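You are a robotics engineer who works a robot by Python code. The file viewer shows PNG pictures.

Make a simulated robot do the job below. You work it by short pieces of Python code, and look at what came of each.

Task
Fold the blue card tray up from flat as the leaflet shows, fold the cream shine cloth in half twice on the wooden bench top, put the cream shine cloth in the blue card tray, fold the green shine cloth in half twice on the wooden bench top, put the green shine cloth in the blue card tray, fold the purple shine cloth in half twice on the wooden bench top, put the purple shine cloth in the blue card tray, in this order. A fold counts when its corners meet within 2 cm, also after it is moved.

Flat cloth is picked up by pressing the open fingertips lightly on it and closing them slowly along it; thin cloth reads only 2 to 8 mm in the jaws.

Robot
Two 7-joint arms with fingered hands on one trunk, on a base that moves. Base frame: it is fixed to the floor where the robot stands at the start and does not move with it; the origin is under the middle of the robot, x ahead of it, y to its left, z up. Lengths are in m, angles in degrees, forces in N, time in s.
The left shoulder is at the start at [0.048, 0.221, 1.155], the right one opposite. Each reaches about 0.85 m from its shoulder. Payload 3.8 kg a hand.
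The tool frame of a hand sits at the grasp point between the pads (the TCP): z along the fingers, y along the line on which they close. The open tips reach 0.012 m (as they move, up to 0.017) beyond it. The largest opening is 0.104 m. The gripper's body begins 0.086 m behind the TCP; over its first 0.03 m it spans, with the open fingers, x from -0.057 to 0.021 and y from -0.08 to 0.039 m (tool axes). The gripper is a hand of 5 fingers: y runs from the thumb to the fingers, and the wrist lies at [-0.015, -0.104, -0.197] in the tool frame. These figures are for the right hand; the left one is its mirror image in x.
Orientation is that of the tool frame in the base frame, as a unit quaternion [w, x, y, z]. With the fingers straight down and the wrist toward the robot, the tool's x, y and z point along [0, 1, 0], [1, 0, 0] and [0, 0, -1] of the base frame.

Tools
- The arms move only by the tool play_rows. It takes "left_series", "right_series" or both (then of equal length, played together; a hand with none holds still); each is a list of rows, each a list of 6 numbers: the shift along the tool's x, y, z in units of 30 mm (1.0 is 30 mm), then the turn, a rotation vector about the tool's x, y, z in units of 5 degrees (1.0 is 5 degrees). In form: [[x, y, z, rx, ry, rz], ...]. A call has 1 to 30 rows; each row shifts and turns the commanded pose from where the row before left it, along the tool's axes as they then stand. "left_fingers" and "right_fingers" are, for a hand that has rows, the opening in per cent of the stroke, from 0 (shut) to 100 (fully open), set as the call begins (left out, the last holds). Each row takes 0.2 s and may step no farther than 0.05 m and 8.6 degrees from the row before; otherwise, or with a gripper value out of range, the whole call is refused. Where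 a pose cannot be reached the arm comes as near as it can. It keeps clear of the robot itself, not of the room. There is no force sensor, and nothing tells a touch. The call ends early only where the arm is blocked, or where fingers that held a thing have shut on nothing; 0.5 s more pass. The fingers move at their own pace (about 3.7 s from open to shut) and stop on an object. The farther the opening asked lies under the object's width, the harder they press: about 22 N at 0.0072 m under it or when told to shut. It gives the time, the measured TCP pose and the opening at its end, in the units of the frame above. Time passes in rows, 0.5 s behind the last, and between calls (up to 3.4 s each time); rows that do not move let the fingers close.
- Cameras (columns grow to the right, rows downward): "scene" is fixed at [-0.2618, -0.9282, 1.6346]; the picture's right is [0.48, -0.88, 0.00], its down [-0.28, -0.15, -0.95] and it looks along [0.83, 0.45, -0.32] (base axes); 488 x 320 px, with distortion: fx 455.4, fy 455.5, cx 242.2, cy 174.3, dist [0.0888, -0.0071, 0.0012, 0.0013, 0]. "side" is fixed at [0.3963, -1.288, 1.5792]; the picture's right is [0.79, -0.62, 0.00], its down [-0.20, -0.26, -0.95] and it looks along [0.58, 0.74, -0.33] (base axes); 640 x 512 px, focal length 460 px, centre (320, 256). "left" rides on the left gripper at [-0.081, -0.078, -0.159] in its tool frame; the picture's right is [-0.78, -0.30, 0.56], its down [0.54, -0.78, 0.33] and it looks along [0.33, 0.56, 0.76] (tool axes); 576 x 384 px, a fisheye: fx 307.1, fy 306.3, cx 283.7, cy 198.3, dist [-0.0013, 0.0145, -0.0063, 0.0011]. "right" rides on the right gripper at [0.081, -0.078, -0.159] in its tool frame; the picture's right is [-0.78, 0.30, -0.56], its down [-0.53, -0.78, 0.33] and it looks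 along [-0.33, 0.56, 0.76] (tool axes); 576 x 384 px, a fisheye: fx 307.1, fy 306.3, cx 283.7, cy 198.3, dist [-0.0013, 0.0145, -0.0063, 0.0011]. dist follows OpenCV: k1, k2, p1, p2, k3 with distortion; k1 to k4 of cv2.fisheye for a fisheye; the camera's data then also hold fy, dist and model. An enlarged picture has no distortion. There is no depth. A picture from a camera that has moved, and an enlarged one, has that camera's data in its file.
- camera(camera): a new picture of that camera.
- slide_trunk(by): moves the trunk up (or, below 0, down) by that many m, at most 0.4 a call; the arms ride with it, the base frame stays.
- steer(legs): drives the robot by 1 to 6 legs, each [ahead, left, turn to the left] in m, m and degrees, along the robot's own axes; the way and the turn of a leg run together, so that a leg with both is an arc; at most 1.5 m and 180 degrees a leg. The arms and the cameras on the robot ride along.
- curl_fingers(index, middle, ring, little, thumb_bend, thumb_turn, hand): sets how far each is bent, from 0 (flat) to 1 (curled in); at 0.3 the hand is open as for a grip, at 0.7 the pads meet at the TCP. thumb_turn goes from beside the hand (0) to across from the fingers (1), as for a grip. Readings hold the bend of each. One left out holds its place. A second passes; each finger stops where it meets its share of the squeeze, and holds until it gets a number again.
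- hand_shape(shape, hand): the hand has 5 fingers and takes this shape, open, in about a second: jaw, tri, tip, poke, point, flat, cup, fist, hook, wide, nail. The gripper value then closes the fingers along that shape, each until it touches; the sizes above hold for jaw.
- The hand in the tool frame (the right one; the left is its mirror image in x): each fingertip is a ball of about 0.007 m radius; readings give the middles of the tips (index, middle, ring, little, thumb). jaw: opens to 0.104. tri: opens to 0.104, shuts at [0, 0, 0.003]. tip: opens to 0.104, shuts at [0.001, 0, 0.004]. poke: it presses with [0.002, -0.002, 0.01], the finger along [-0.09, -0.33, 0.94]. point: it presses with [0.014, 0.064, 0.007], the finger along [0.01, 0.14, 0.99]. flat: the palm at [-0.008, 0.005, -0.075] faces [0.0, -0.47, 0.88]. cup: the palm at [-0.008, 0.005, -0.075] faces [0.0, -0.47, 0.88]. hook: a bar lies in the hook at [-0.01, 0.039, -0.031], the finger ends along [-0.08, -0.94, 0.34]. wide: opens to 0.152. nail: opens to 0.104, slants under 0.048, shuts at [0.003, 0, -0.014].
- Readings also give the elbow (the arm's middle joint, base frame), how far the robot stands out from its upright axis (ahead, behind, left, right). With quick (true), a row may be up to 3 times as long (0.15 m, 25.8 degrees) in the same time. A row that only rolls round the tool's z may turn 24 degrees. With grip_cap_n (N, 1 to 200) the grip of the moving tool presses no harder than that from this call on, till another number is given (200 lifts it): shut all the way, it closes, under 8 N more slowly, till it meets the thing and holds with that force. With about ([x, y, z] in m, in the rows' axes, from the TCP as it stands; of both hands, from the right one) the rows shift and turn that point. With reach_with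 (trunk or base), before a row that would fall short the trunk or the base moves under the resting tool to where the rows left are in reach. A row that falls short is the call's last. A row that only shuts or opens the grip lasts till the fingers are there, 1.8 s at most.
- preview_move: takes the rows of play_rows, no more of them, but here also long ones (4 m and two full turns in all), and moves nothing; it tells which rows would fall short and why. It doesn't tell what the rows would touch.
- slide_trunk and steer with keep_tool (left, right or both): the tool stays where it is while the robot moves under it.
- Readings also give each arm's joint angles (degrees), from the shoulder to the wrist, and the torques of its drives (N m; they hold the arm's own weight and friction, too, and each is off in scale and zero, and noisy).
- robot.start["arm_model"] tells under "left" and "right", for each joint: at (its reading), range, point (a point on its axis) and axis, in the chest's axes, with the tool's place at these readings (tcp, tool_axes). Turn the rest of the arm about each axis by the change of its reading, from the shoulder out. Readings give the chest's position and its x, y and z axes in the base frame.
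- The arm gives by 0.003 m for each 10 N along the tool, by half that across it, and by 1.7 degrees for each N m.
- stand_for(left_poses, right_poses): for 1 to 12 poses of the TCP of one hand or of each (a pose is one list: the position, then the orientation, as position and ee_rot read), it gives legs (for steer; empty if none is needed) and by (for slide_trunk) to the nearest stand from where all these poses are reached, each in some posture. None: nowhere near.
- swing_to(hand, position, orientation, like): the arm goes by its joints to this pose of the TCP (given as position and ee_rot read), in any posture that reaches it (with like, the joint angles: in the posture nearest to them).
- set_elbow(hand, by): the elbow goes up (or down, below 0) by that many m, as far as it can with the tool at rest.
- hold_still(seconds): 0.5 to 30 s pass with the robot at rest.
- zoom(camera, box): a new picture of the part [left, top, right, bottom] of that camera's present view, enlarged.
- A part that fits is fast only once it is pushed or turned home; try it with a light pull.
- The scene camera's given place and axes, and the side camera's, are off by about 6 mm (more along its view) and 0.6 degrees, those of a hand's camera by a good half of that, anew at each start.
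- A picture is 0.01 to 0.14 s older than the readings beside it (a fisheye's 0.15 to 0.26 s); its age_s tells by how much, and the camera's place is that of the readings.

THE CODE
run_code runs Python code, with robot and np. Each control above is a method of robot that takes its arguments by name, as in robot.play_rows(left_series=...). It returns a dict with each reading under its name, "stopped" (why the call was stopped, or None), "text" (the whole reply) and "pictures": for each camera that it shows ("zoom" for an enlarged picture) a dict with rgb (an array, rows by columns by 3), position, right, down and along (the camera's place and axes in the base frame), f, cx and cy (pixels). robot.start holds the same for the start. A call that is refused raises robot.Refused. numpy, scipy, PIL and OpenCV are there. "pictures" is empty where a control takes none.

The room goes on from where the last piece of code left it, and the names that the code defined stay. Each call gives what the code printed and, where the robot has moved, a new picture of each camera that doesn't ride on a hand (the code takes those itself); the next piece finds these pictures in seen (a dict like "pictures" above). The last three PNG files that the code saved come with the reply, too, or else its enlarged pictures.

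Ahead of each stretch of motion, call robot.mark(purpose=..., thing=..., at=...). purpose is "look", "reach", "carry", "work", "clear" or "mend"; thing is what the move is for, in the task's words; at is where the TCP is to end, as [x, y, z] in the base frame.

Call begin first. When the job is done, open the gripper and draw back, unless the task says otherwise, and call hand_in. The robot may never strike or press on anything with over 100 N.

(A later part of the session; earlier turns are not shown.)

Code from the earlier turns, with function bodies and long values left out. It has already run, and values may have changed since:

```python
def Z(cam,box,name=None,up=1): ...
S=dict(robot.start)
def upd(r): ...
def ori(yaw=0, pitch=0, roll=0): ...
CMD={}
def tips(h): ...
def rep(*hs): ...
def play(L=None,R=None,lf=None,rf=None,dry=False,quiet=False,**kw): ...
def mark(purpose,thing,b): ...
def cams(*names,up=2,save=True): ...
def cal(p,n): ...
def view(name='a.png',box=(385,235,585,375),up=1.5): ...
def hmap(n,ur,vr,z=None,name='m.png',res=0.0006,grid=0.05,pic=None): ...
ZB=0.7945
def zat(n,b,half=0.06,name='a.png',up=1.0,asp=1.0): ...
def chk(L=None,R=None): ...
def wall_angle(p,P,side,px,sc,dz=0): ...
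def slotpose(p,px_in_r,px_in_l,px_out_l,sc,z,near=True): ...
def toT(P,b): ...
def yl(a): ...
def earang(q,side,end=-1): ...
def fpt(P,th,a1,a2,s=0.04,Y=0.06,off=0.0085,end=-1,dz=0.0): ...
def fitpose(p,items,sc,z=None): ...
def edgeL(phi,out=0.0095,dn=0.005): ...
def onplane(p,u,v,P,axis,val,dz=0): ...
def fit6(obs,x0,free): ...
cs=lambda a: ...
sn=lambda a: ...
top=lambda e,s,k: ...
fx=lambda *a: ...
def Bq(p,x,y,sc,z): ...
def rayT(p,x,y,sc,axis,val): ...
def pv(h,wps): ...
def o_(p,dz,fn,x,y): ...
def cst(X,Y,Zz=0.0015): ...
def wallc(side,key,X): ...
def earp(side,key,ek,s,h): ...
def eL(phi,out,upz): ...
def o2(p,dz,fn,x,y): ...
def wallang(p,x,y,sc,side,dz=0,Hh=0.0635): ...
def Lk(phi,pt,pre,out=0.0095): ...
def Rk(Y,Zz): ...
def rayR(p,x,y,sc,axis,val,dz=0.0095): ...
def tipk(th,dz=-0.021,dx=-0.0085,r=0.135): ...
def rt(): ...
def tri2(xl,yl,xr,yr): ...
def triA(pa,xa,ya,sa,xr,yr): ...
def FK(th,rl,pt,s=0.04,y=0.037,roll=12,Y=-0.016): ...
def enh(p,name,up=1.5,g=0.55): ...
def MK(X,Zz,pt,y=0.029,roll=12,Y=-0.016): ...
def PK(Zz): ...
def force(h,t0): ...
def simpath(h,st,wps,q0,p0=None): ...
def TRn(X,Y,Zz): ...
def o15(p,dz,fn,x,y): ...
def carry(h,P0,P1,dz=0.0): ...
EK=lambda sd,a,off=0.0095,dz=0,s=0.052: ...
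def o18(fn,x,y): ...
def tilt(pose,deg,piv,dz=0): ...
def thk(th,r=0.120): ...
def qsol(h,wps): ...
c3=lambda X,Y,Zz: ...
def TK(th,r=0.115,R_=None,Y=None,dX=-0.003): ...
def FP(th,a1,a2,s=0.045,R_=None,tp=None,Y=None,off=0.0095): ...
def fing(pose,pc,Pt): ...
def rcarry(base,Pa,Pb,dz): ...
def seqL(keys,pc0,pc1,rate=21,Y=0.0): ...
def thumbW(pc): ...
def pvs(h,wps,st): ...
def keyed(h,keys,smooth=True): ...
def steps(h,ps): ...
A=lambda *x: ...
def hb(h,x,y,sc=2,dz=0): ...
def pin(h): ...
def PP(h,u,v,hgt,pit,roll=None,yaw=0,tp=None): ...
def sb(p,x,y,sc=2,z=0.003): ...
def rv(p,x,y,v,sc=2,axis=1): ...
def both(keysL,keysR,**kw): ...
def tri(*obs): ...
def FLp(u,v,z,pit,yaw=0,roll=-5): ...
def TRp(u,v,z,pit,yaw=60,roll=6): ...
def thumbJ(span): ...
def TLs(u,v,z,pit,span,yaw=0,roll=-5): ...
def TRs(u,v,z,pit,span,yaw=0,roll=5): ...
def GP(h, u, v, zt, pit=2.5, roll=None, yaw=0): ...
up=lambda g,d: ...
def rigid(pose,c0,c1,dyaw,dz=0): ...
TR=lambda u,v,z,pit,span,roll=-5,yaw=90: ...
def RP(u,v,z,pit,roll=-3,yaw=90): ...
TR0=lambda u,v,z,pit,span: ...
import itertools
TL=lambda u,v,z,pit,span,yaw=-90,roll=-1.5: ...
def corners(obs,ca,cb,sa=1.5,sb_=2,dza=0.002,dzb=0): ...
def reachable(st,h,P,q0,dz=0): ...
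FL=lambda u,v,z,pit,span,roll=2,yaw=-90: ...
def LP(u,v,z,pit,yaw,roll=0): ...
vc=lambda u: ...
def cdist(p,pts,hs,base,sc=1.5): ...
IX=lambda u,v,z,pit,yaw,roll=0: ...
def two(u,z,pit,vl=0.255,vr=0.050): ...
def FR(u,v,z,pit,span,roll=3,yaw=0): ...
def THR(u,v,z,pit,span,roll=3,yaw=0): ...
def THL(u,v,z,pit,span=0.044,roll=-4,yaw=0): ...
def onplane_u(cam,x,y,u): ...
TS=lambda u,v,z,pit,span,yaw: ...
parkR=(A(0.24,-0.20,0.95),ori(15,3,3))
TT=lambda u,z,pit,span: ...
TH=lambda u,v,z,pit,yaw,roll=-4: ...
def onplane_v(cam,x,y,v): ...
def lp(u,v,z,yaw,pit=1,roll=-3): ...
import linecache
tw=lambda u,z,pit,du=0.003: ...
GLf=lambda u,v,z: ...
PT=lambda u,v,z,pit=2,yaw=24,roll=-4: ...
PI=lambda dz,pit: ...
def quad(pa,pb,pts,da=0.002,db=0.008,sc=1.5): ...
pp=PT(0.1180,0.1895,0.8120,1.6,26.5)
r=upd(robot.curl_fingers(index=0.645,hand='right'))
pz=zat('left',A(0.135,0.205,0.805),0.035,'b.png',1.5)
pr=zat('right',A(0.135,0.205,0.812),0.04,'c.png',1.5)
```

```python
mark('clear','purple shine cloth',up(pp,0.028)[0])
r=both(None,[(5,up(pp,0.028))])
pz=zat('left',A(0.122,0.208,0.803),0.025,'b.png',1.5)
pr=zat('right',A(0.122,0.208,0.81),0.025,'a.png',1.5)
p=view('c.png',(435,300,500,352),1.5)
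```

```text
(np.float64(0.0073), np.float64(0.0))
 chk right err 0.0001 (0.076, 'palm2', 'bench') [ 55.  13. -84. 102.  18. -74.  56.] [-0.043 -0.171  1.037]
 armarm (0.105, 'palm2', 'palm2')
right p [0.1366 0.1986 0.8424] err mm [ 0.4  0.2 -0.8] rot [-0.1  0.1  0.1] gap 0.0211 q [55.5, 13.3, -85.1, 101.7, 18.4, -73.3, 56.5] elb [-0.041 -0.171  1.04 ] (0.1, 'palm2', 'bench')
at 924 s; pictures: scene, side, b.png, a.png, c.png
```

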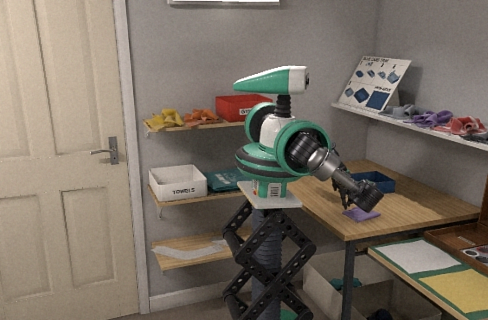

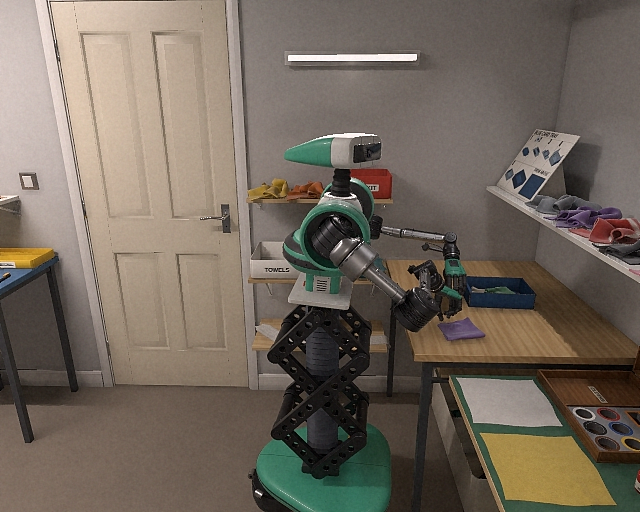

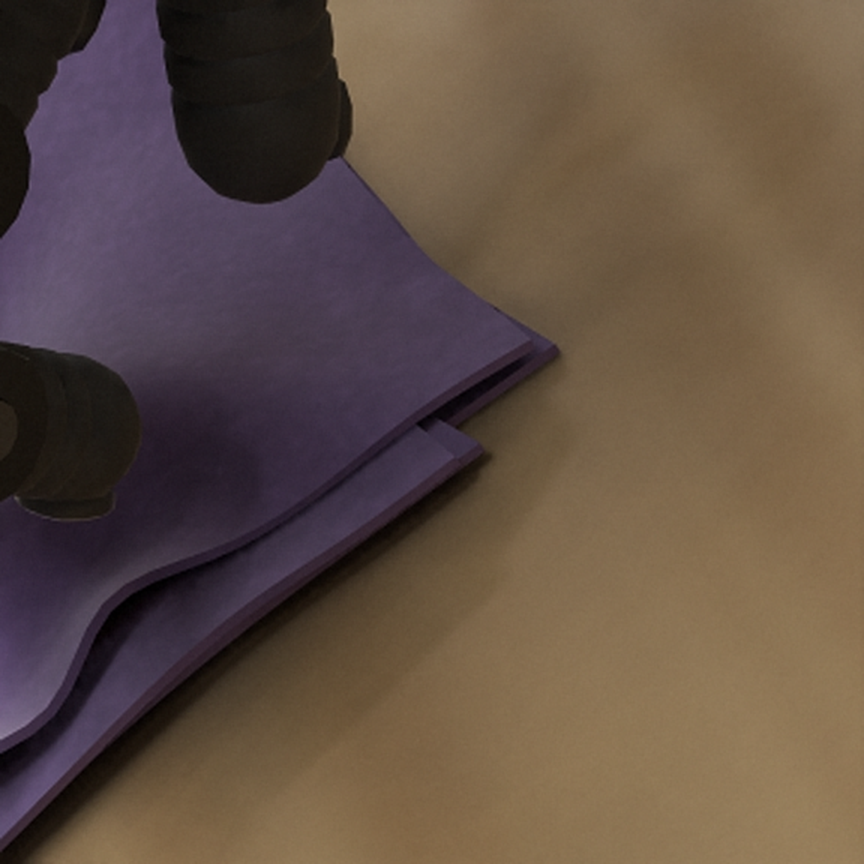

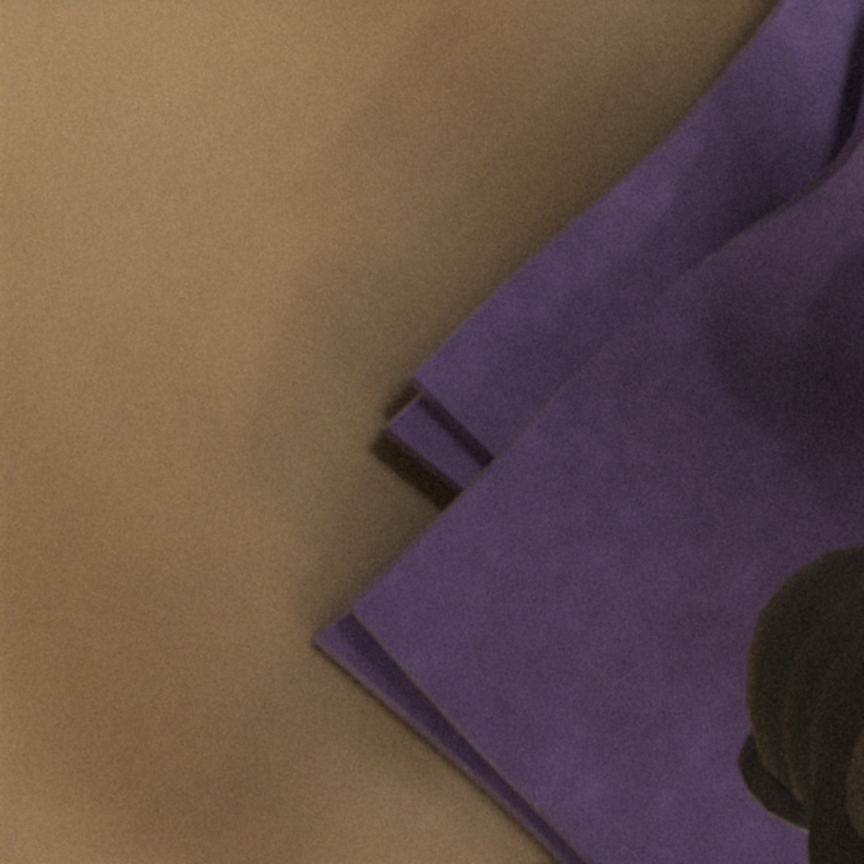

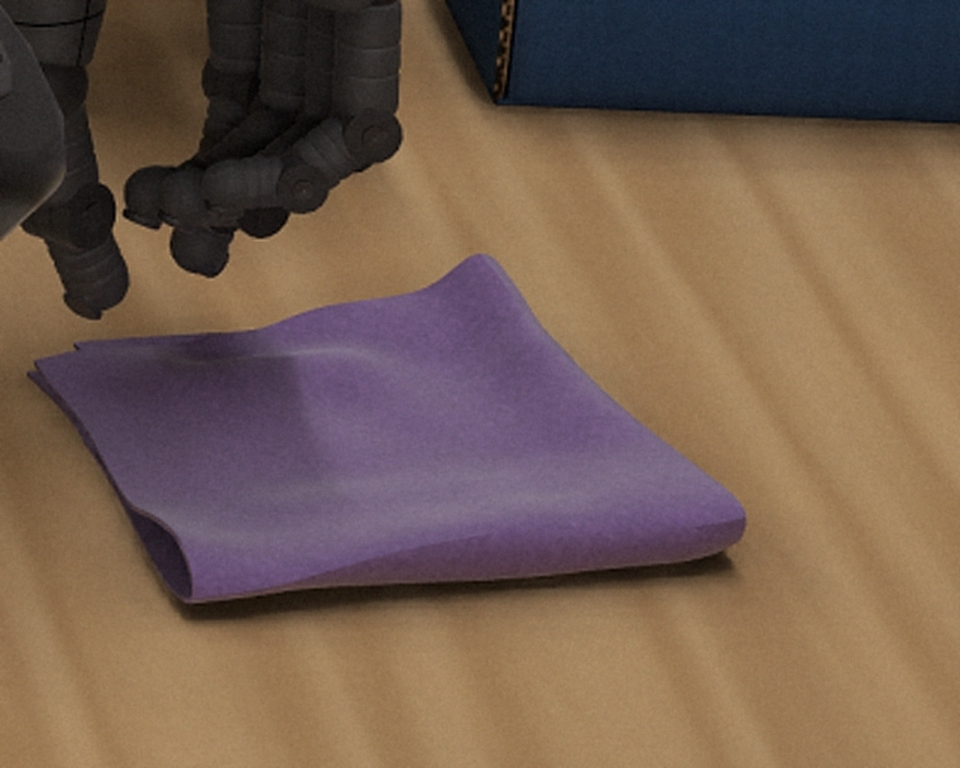

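```python
Cq=quad(pz,pr,{'RB':((532,343),(354,612)),'RT':((456,457),(414,378)),'LT':((483,446),(385,429)),'LB':((558,347),(314,639))})
hmap('right',(0.08,0.28),(0.07,0.27),ZB+0.013,'m3.png',0.0003,0.01)
pf=zat('left',A(0.22,0.225,0.808),0.05,'a.png',1.5)
ps=cal(Z('scene',[338,196,388,229],'b.png',2),'scene')
```

```text
RB [0.1098 0.2021 0.7989]
RT [0.1211 0.2112 0.8001]
LT [0.1186 0.2095 0.7979]
LB [0.1079 0.2018 0.7964]
{'RBRT': 0.0146, 'RBLT': 0.0115, 'RBLB': 0.0032, 'RTLT': 0.0037, 'RTLB': 0.0166, 'LTLB': 0.0133}
at 924 s; pictures: m3.png, a.png, b.png
```

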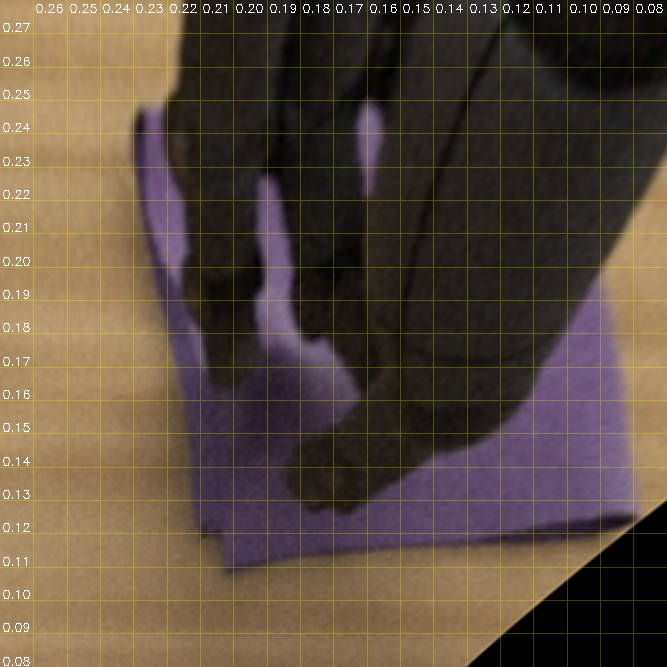

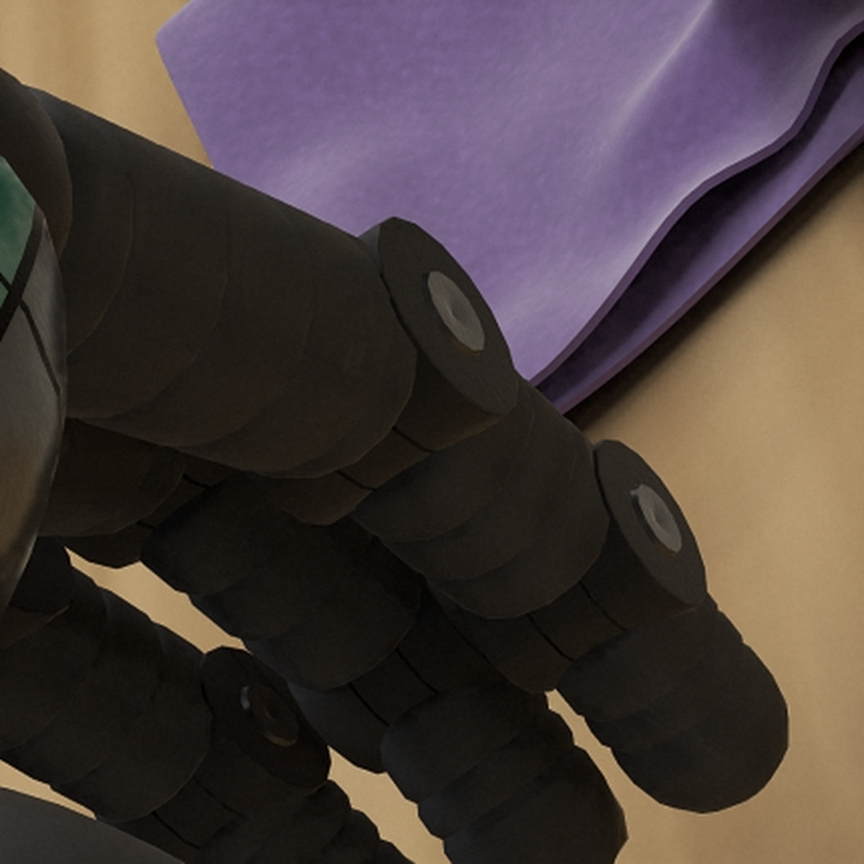

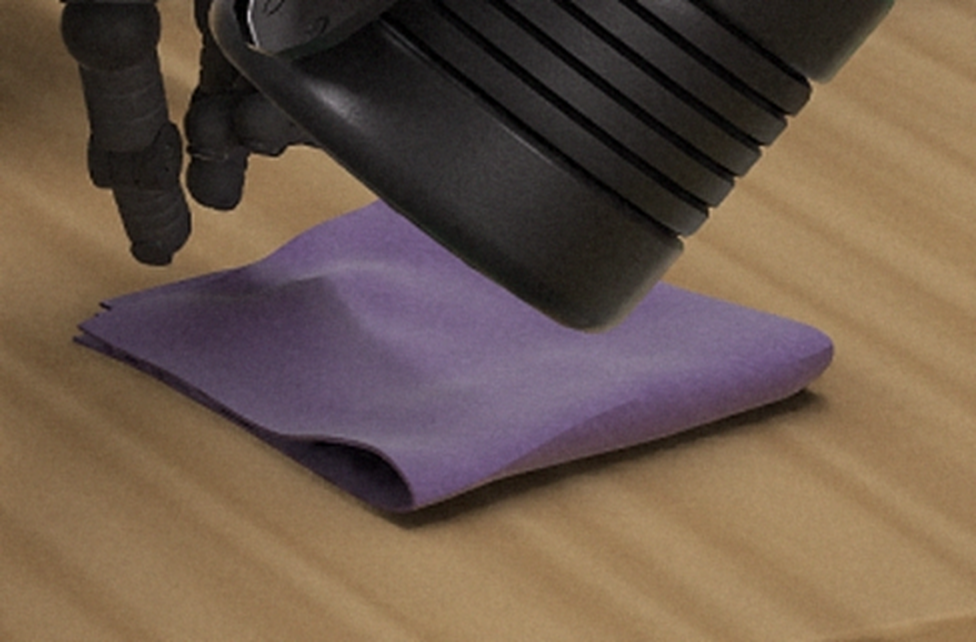

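```python
print('RF',tri((p,482/1.5,255/1.5,0),(pf,0,0,0)) if False else onplane_v(p,482/1.5,255/1.5,0.228))
gpre=TL(0.167,0.196,0.840,0,0.051,-80.5)
kR=[(3,up(CMD['right'],0.022)),(10,(A(0.19,0.06,0.905),ori(20,4,0))),(19,parkR)]
kL=[(6,CMD['left']),(12,TL(0.172,0.29,0.856,5,0.051,-86)),(19,gpre)]
mark('reach','purple shine cloth',gpre[0])
r=both(kL,kR,rf=45)
p=view('a.png',(435,300,500,352),1.5)
p1=zat('left',A(0.21,0.22,0.81),0.06,'b.png',1.5)
hmap('left',(0.08,0.28),(0.06,0.26),ZB+0.009,'m2.png',0.0003,0.02)
print(tips('left').round(4))
```

```text
RF [0.2234 0.228  0.8199]
(np.float64(0.0201), np.float64(1.4)) (np.float64(0.0377), np.float64(1.5))
 chk left err 0.0 (0.056, 'elb', 'upper') [ 34.  42. -43. 102.  73. -66. -38.] [-0.072  0.495  1.028]
 chk right err 0.0001 (0.105, 'palm2', 'bench') [ 61.  67. -64. 103.  70. -49.  16.] [-0.168 -0.38   1.157]
 armarm (0.105, 'palm2', 'palm2')
left p [0.1717 0.1693 0.8428] err mm [ 0.3 -0.6 -0.7] rot [ 0.1 -0.  -0.1] gap 0.038 q [33.8, 41.6, -43.8, 101.8, 72.9, -66.0, -38.3] elb [-0.071  0.495  1.029] (0.098, 'palm2', 'bench')
right p [ 0.2399 -0.2002  0.9509] err mm [-0.1 -0.2  0.9] rot [ 0.1  0.1 -0.1] gap 0.0455 q [59.4, 66.9, -61.4, 103.0, 69.5, -49.8, 16.0] elb [-0.169 -0.379  1.153] (0.201, 'palm2', 'shelf')
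[[0.1689 0.1437 0.8397]
 [0.1867 0.1453 0.8389]
 [0.2036 0.1482 0.8418]
 [0.2193 0.1493 0.8539]
 [0.1668 0.1951 0.8398]]
at 928 s; pictures: scene, side, a.png, b.png, m2.png
```

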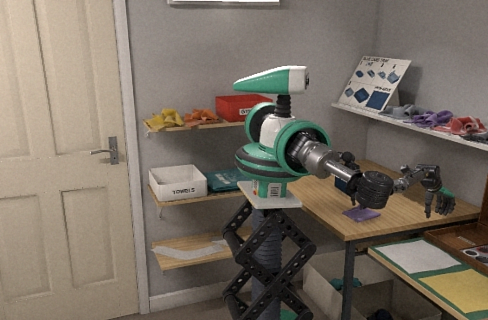

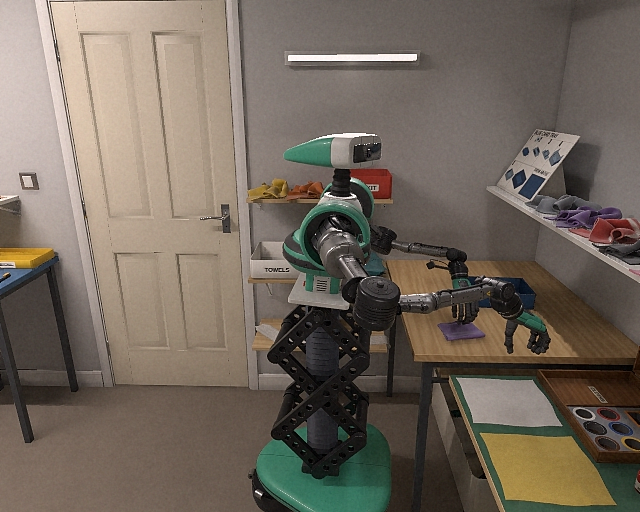

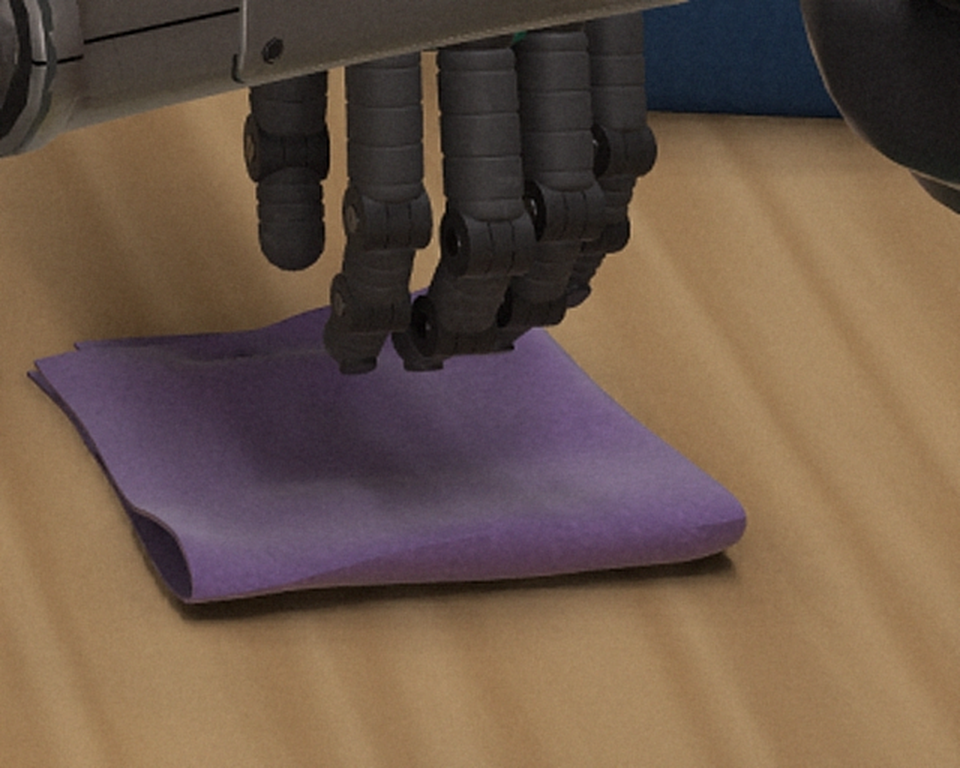

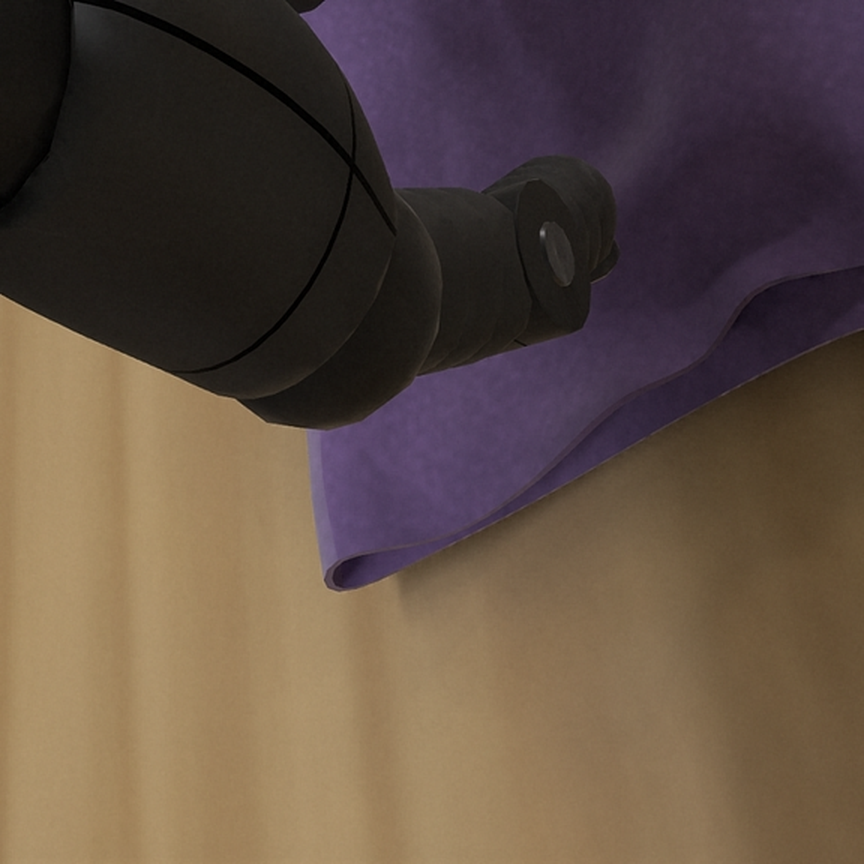

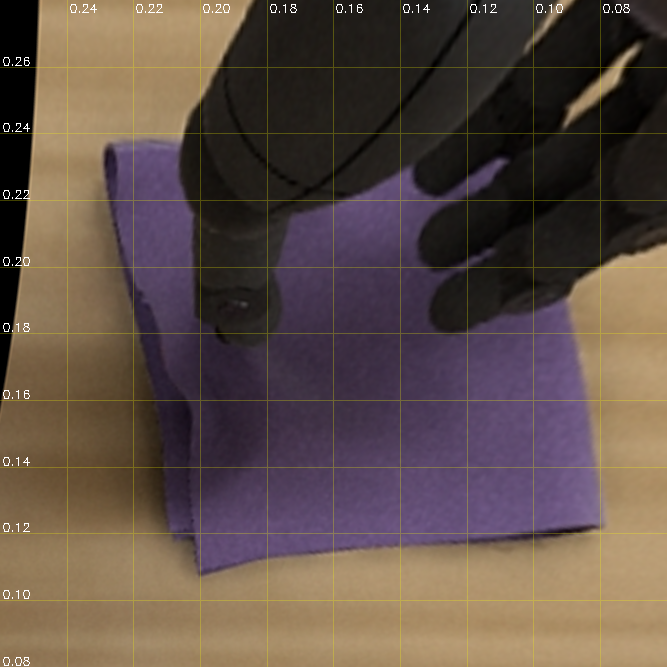

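```python
g1=TL(0.1675,0.193,0.8072,0,0.051,-80.5)
g2=TL(0.124,0.060,0.8072,0,0.051,-90)
mark('carry','purple shine cloth',g2[0])
r=both([(5,g1),(6,g1),(20,g2)],None)
print(tips('left').round(4))
hmap('left',(0.03,0.21),(-0.06,0.12),ZB+0.009,'m2.png',0.00025,0.01)
pz=zat('left',A(0.068,0.08,0.802),0.025,'a.png',1.5)
p=view('b.png',(420,325,485,377),1.5)
```

```text
(np.float64(0.0143), np.float64(1.0))
 chk left err 0.0001 (0.066, 'palm2', 'bench') [ 37.  23. -55.  95.  62. -66. -35.] [-0.047  0.406  0.997]
 armarm (0.217, 'palm2', 'cam')
left p [0.1257 0.0345 0.8129] err mm [1.6 1.  2.2] rot [ 0.2 -0.4  0.2] gap 0.035 q [37.3, 23.2, -55.1, 95.0, 61.1, -65.9, -35.0] elb [-0.047  0.406  0.997] (0.068, 'palm2', 'bench')
[[0.1195 0.0104 0.8084]
 [0.1368 0.0097 0.8087]
 [0.1538 0.0085 0.812 ]
 [0.1693 0.0071 0.8242]
 [0.125  0.0608 0.81  ]]
at 932 s; pictures: scene, side, m2.png, a.png, b.png
```

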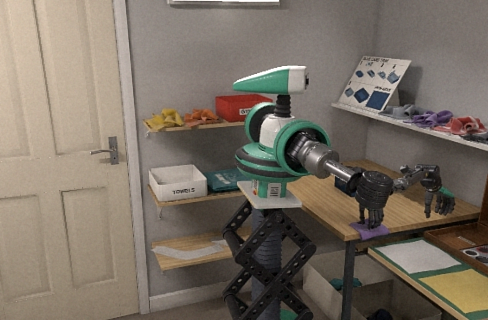

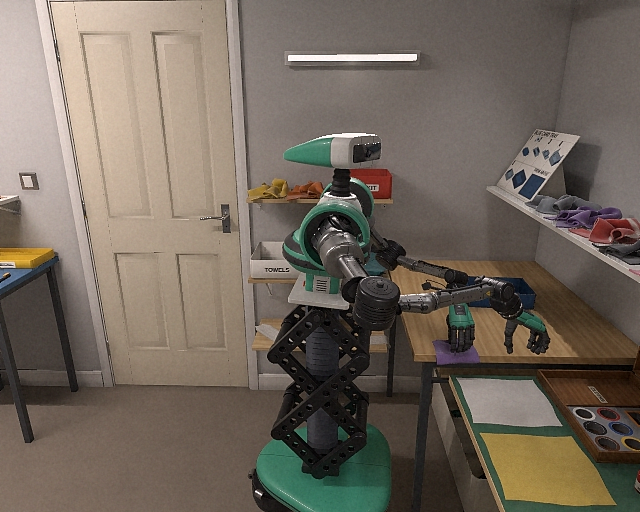

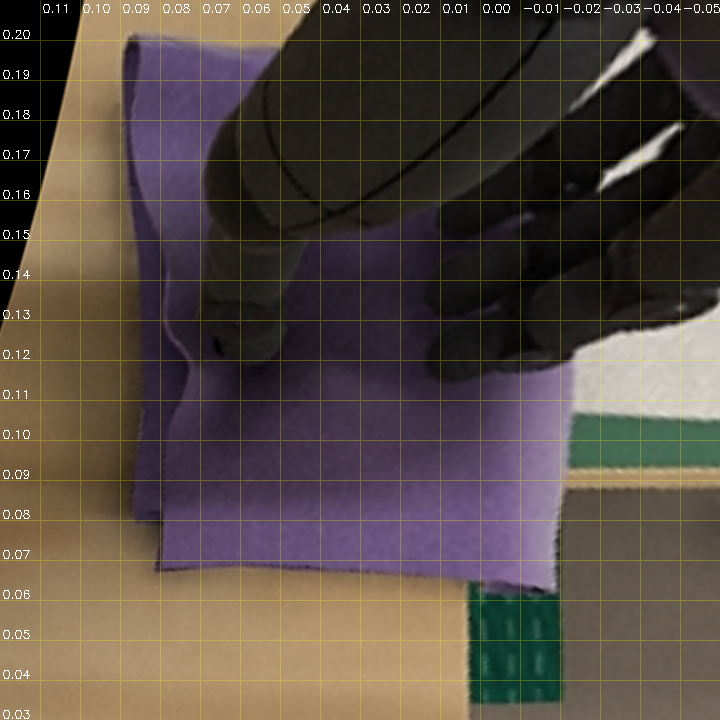

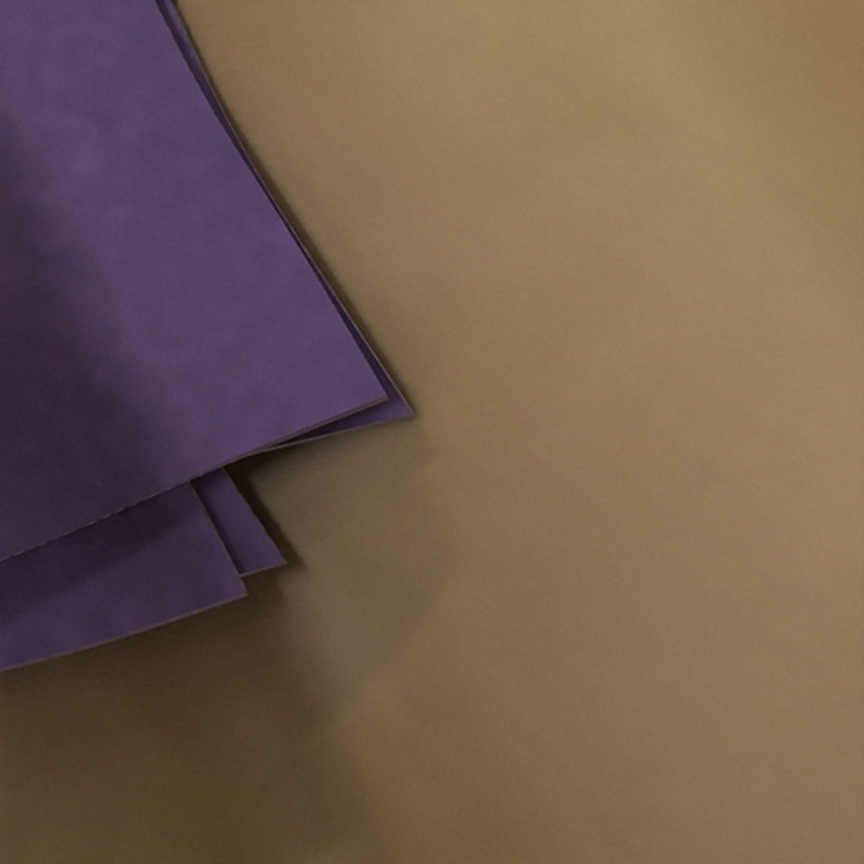

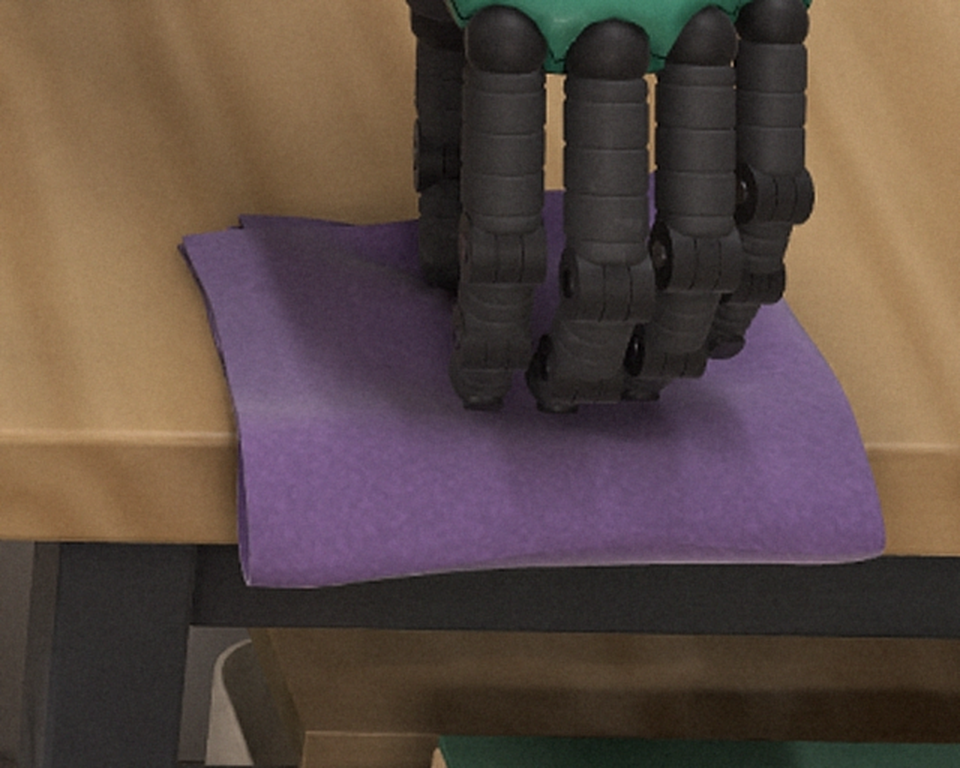

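```python
cdist(pz,{'RB':(386,399),'RT':(247,595),'LT':(287,565),'LB':(414,413)},[0.004,0.005,0.0027,0.0],0.8009)
pc=cal(Z('scene',[345,210,400,245],'a.png',2),'scene')
print([onplane_v(p,x/1.5,y/1.5,v_) for x,y,v_ in[(250,585,-0.03),(560,566,-0.03),(560,566,-0.02),(880,555,-0.03)]])
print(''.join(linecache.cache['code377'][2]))
```

```text
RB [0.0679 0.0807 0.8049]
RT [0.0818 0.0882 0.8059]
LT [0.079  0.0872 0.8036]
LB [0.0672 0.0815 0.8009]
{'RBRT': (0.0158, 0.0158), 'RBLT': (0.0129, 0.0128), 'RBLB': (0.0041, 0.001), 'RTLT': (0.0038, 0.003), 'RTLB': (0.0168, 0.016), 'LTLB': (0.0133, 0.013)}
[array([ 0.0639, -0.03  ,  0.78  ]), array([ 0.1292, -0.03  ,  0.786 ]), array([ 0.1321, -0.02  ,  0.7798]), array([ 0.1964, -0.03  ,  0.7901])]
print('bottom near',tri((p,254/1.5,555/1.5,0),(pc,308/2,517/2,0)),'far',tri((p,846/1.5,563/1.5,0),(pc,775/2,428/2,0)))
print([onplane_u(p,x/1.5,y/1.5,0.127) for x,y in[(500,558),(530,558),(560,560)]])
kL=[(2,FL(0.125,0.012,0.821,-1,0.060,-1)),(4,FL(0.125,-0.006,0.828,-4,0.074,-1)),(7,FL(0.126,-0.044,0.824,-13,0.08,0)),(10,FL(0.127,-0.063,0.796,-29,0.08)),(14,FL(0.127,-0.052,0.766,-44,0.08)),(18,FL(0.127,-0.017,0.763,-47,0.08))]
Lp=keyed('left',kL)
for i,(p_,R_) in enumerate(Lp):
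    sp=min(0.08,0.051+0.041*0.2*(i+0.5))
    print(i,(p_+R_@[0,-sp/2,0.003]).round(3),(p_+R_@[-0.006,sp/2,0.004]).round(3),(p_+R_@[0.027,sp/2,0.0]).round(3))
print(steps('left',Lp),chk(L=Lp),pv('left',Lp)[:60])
at 932 s; pictures: a.png
```

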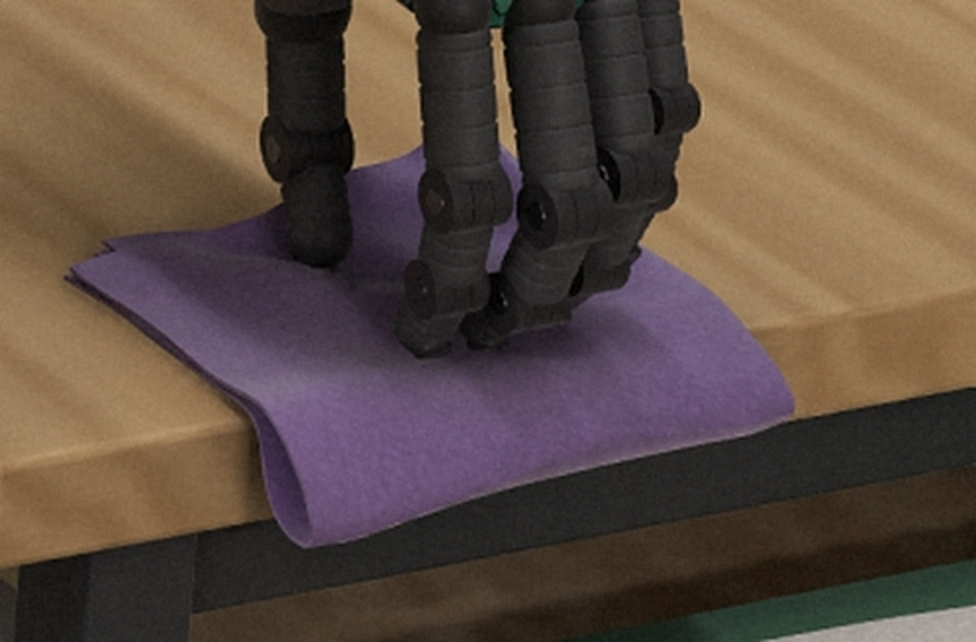

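```python
kL=[(2,FL(0.126,0.012,0.821,-1,0.060,-1)),(4,FL(0.126,-0.006,0.828,-4,0.072,-1)),(7,FL(0.127,-0.044,0.824,-13,0.08,0)),(10,FL(0.128,-0.063,0.796,-29,0.08)),(14,FL(0.128,-0.052,0.766,-44,0.08)),(18,FL(0.128,-0.018,0.7635,-46,0.08))]
mark('reach','purple shine cloth',kL[-1][1][0])
r=both(kL,None,lf=43.4)
print(tips('left').round(4),S['left_fingertips'])
pc=cal(Z('scene',[345,210,400,245],'a.png',2),'scene')
p=view('b.png',(420,330,485,382),1.5)
hp=cams('left')
```

```text
(np.float64(0.0132), np.float64(5.9))
 chk left err 0.0 (0.045, 'palm2', 'bench') [ 57.  -9. -76.  58.  44. -93. -22.] [-0.     0.235  1.053]
 armarm (0.057, 'wr', 'cam')
left p [0.1252 0.0076 0.7941] err mm [ 0.3  0.3 -0.5] rot [-0.2 -0.   0. ] gap 0.0677 q [63.2, -7.4, -86.3, 59.0, 55.5, -88.8, -17.5] elb [0.017 0.24  1.074] (0.046, 'palm2', 'bench')
[[ 0.1189 -0.0177  0.7626]
 [ 0.1362 -0.0173  0.7628]
 [ 0.1527 -0.0209  0.7659]
 [ 0.1671 -0.0286  0.7741]
 [ 0.1255  0.0379  0.8214]] [[-0.0064, 0.0402, 0.0036], [0.0108, 0.0398, 0.0043], [0.0275, 0.0401, 0.0002], [0.0423, 0.0396, -0.0106], [0.0002, -0.0407, 0.0027]]
at 936 s; pictures: scene, side, a.png, b.png, h.png
```

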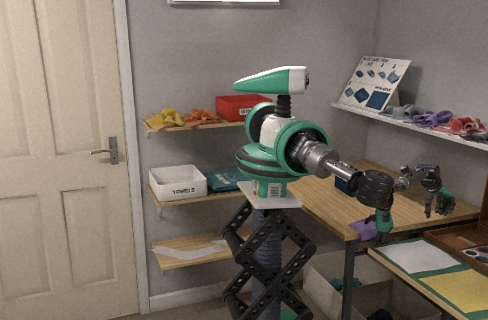

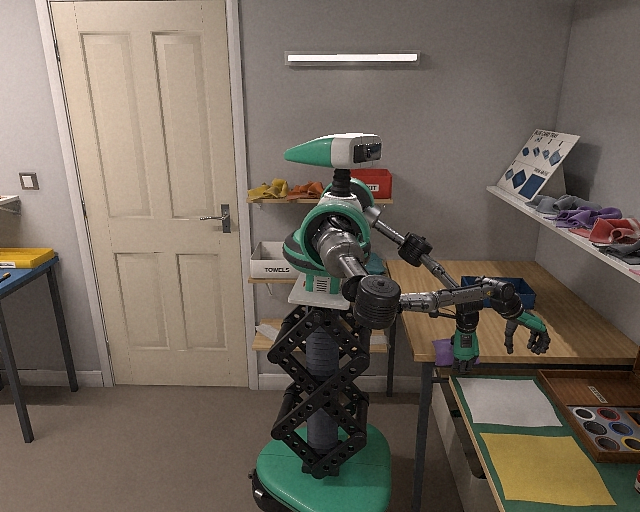

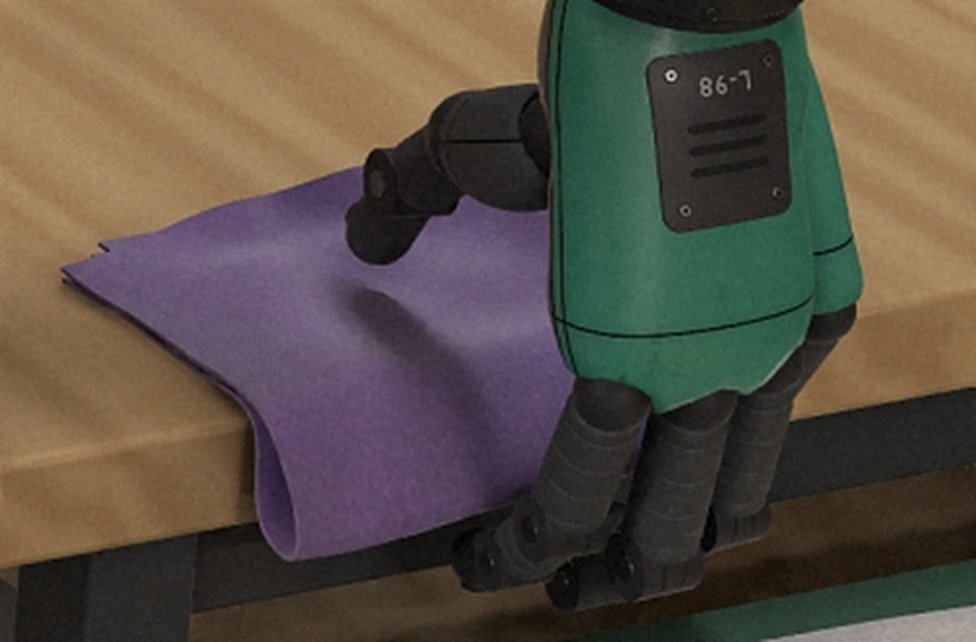

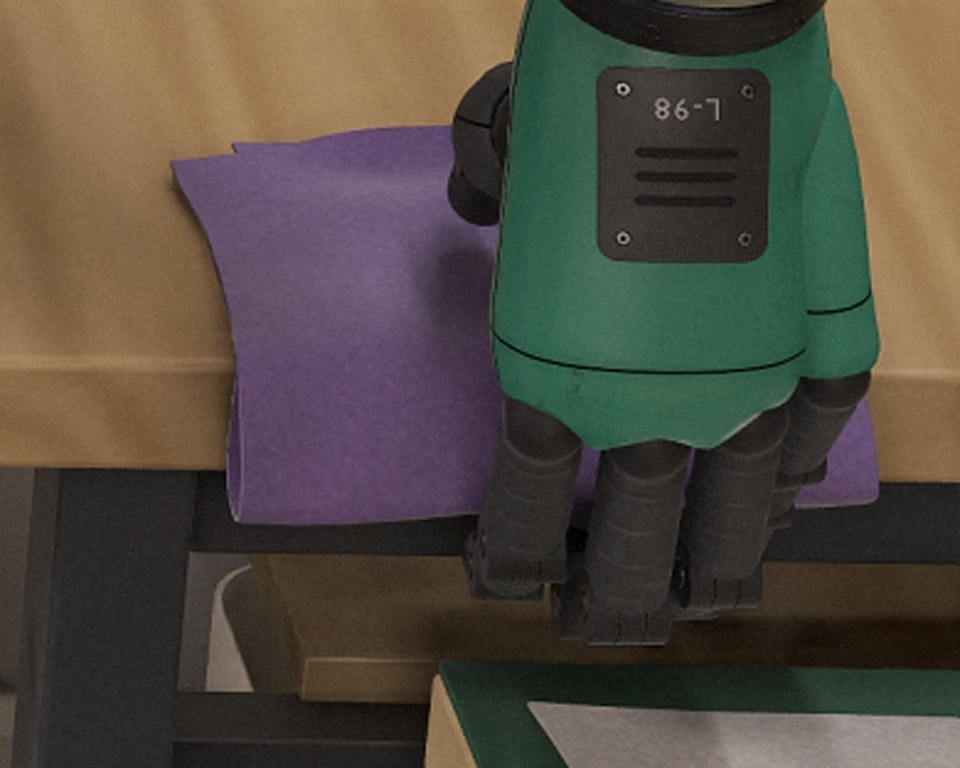

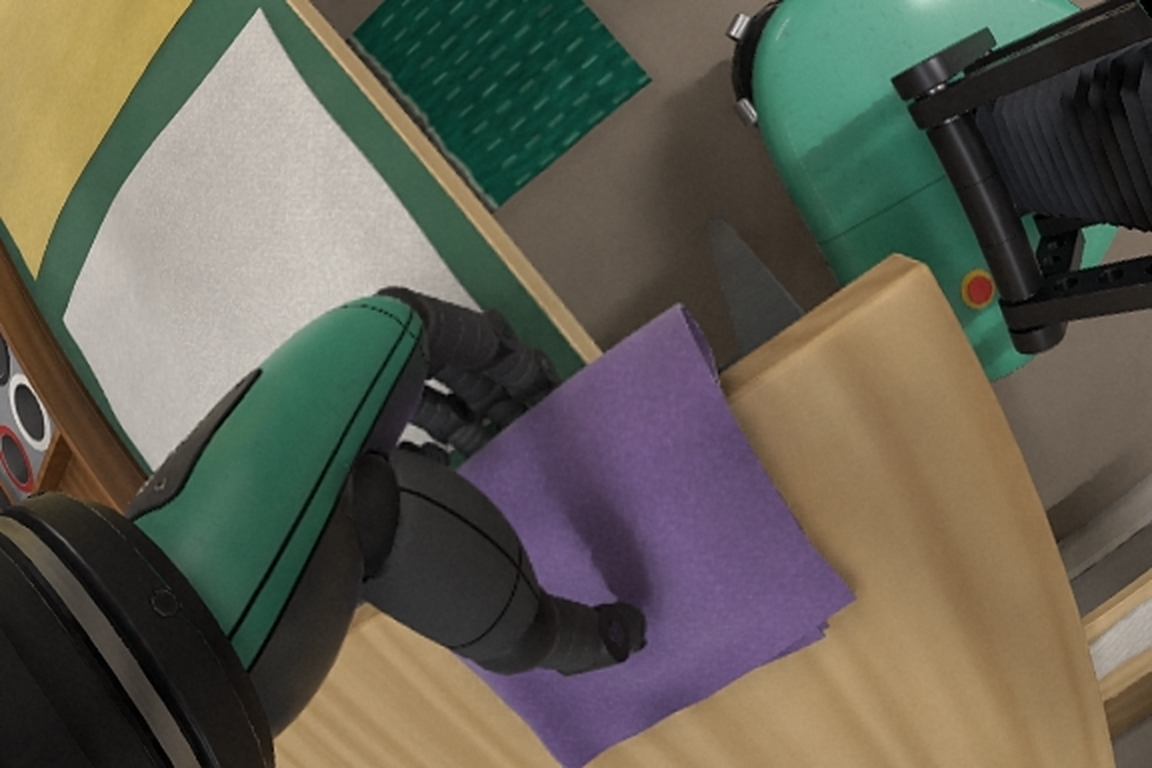

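```python
zs=[0.768,0.778,0.788,0.797,0.804,0.809,0.813,0.816,0.818,0.819,0.819,0.819,0.819]
vs=[-0.014,-0.0135,-0.0145,-0.015,-0.013,-0.011,-0.009,-0.007]+[-0.006]*5
Lp=[FL(0.128,v_,z_,-45,max(0.017,0.08-0.0066*(i+1.0))) for i,(v_,z_) in enumerate(zip(vs,zs))]
mark('work','purple shine cloth',Lp[-1][0])
if chk(L=Lp): play(L=Lp,lf=0)
print(tips('left').round(4),S['left_fingertips'])
p=view('b.png',(420,320,485,372),1.5)
pc=cal(Z('scene',[345,205,400,240],'a.png',2),'scene')
hp=cams('left')
```

```text
chk left err 0.0001 (0.045, 'palm2', 'bench') [ 66.  -7. -84.  62.  57. -92. -16.] [0.023 0.239 1.085]
 armarm (0.048, 'wr', 'cam')
left p [ 0.125  -0.0015  0.8269] err mm [ 0.2  0.9 -0.5] rot [ 0.3  0.1 -0. ] gap 0.0 q [68.0, -7.3, -87.8, 61.8, 61.0, -90.4, -15.3] elb [0.028 0.239 1.094] (0.076, 'palm2', 'bench')
[[ 0.1182 -0.      0.8226]
 [ 0.1356  0.0006  0.8223]
 [ 0.1518 -0.0018  0.8277]
 [ 0.1674 -0.0403  0.8069]
 [ 0.1265  0.009   0.8312]] [[-0.007, 0.002, 0.0038], [0.0104, 0.0018, 0.0051], [0.0268, -0.0004, 0.0002], [0.0428, 0.0415, -0.012], [0.0013, -0.0105, 0.0045]]
at 940 s; pictures: scene, side, b.png, a.png, h.png
```

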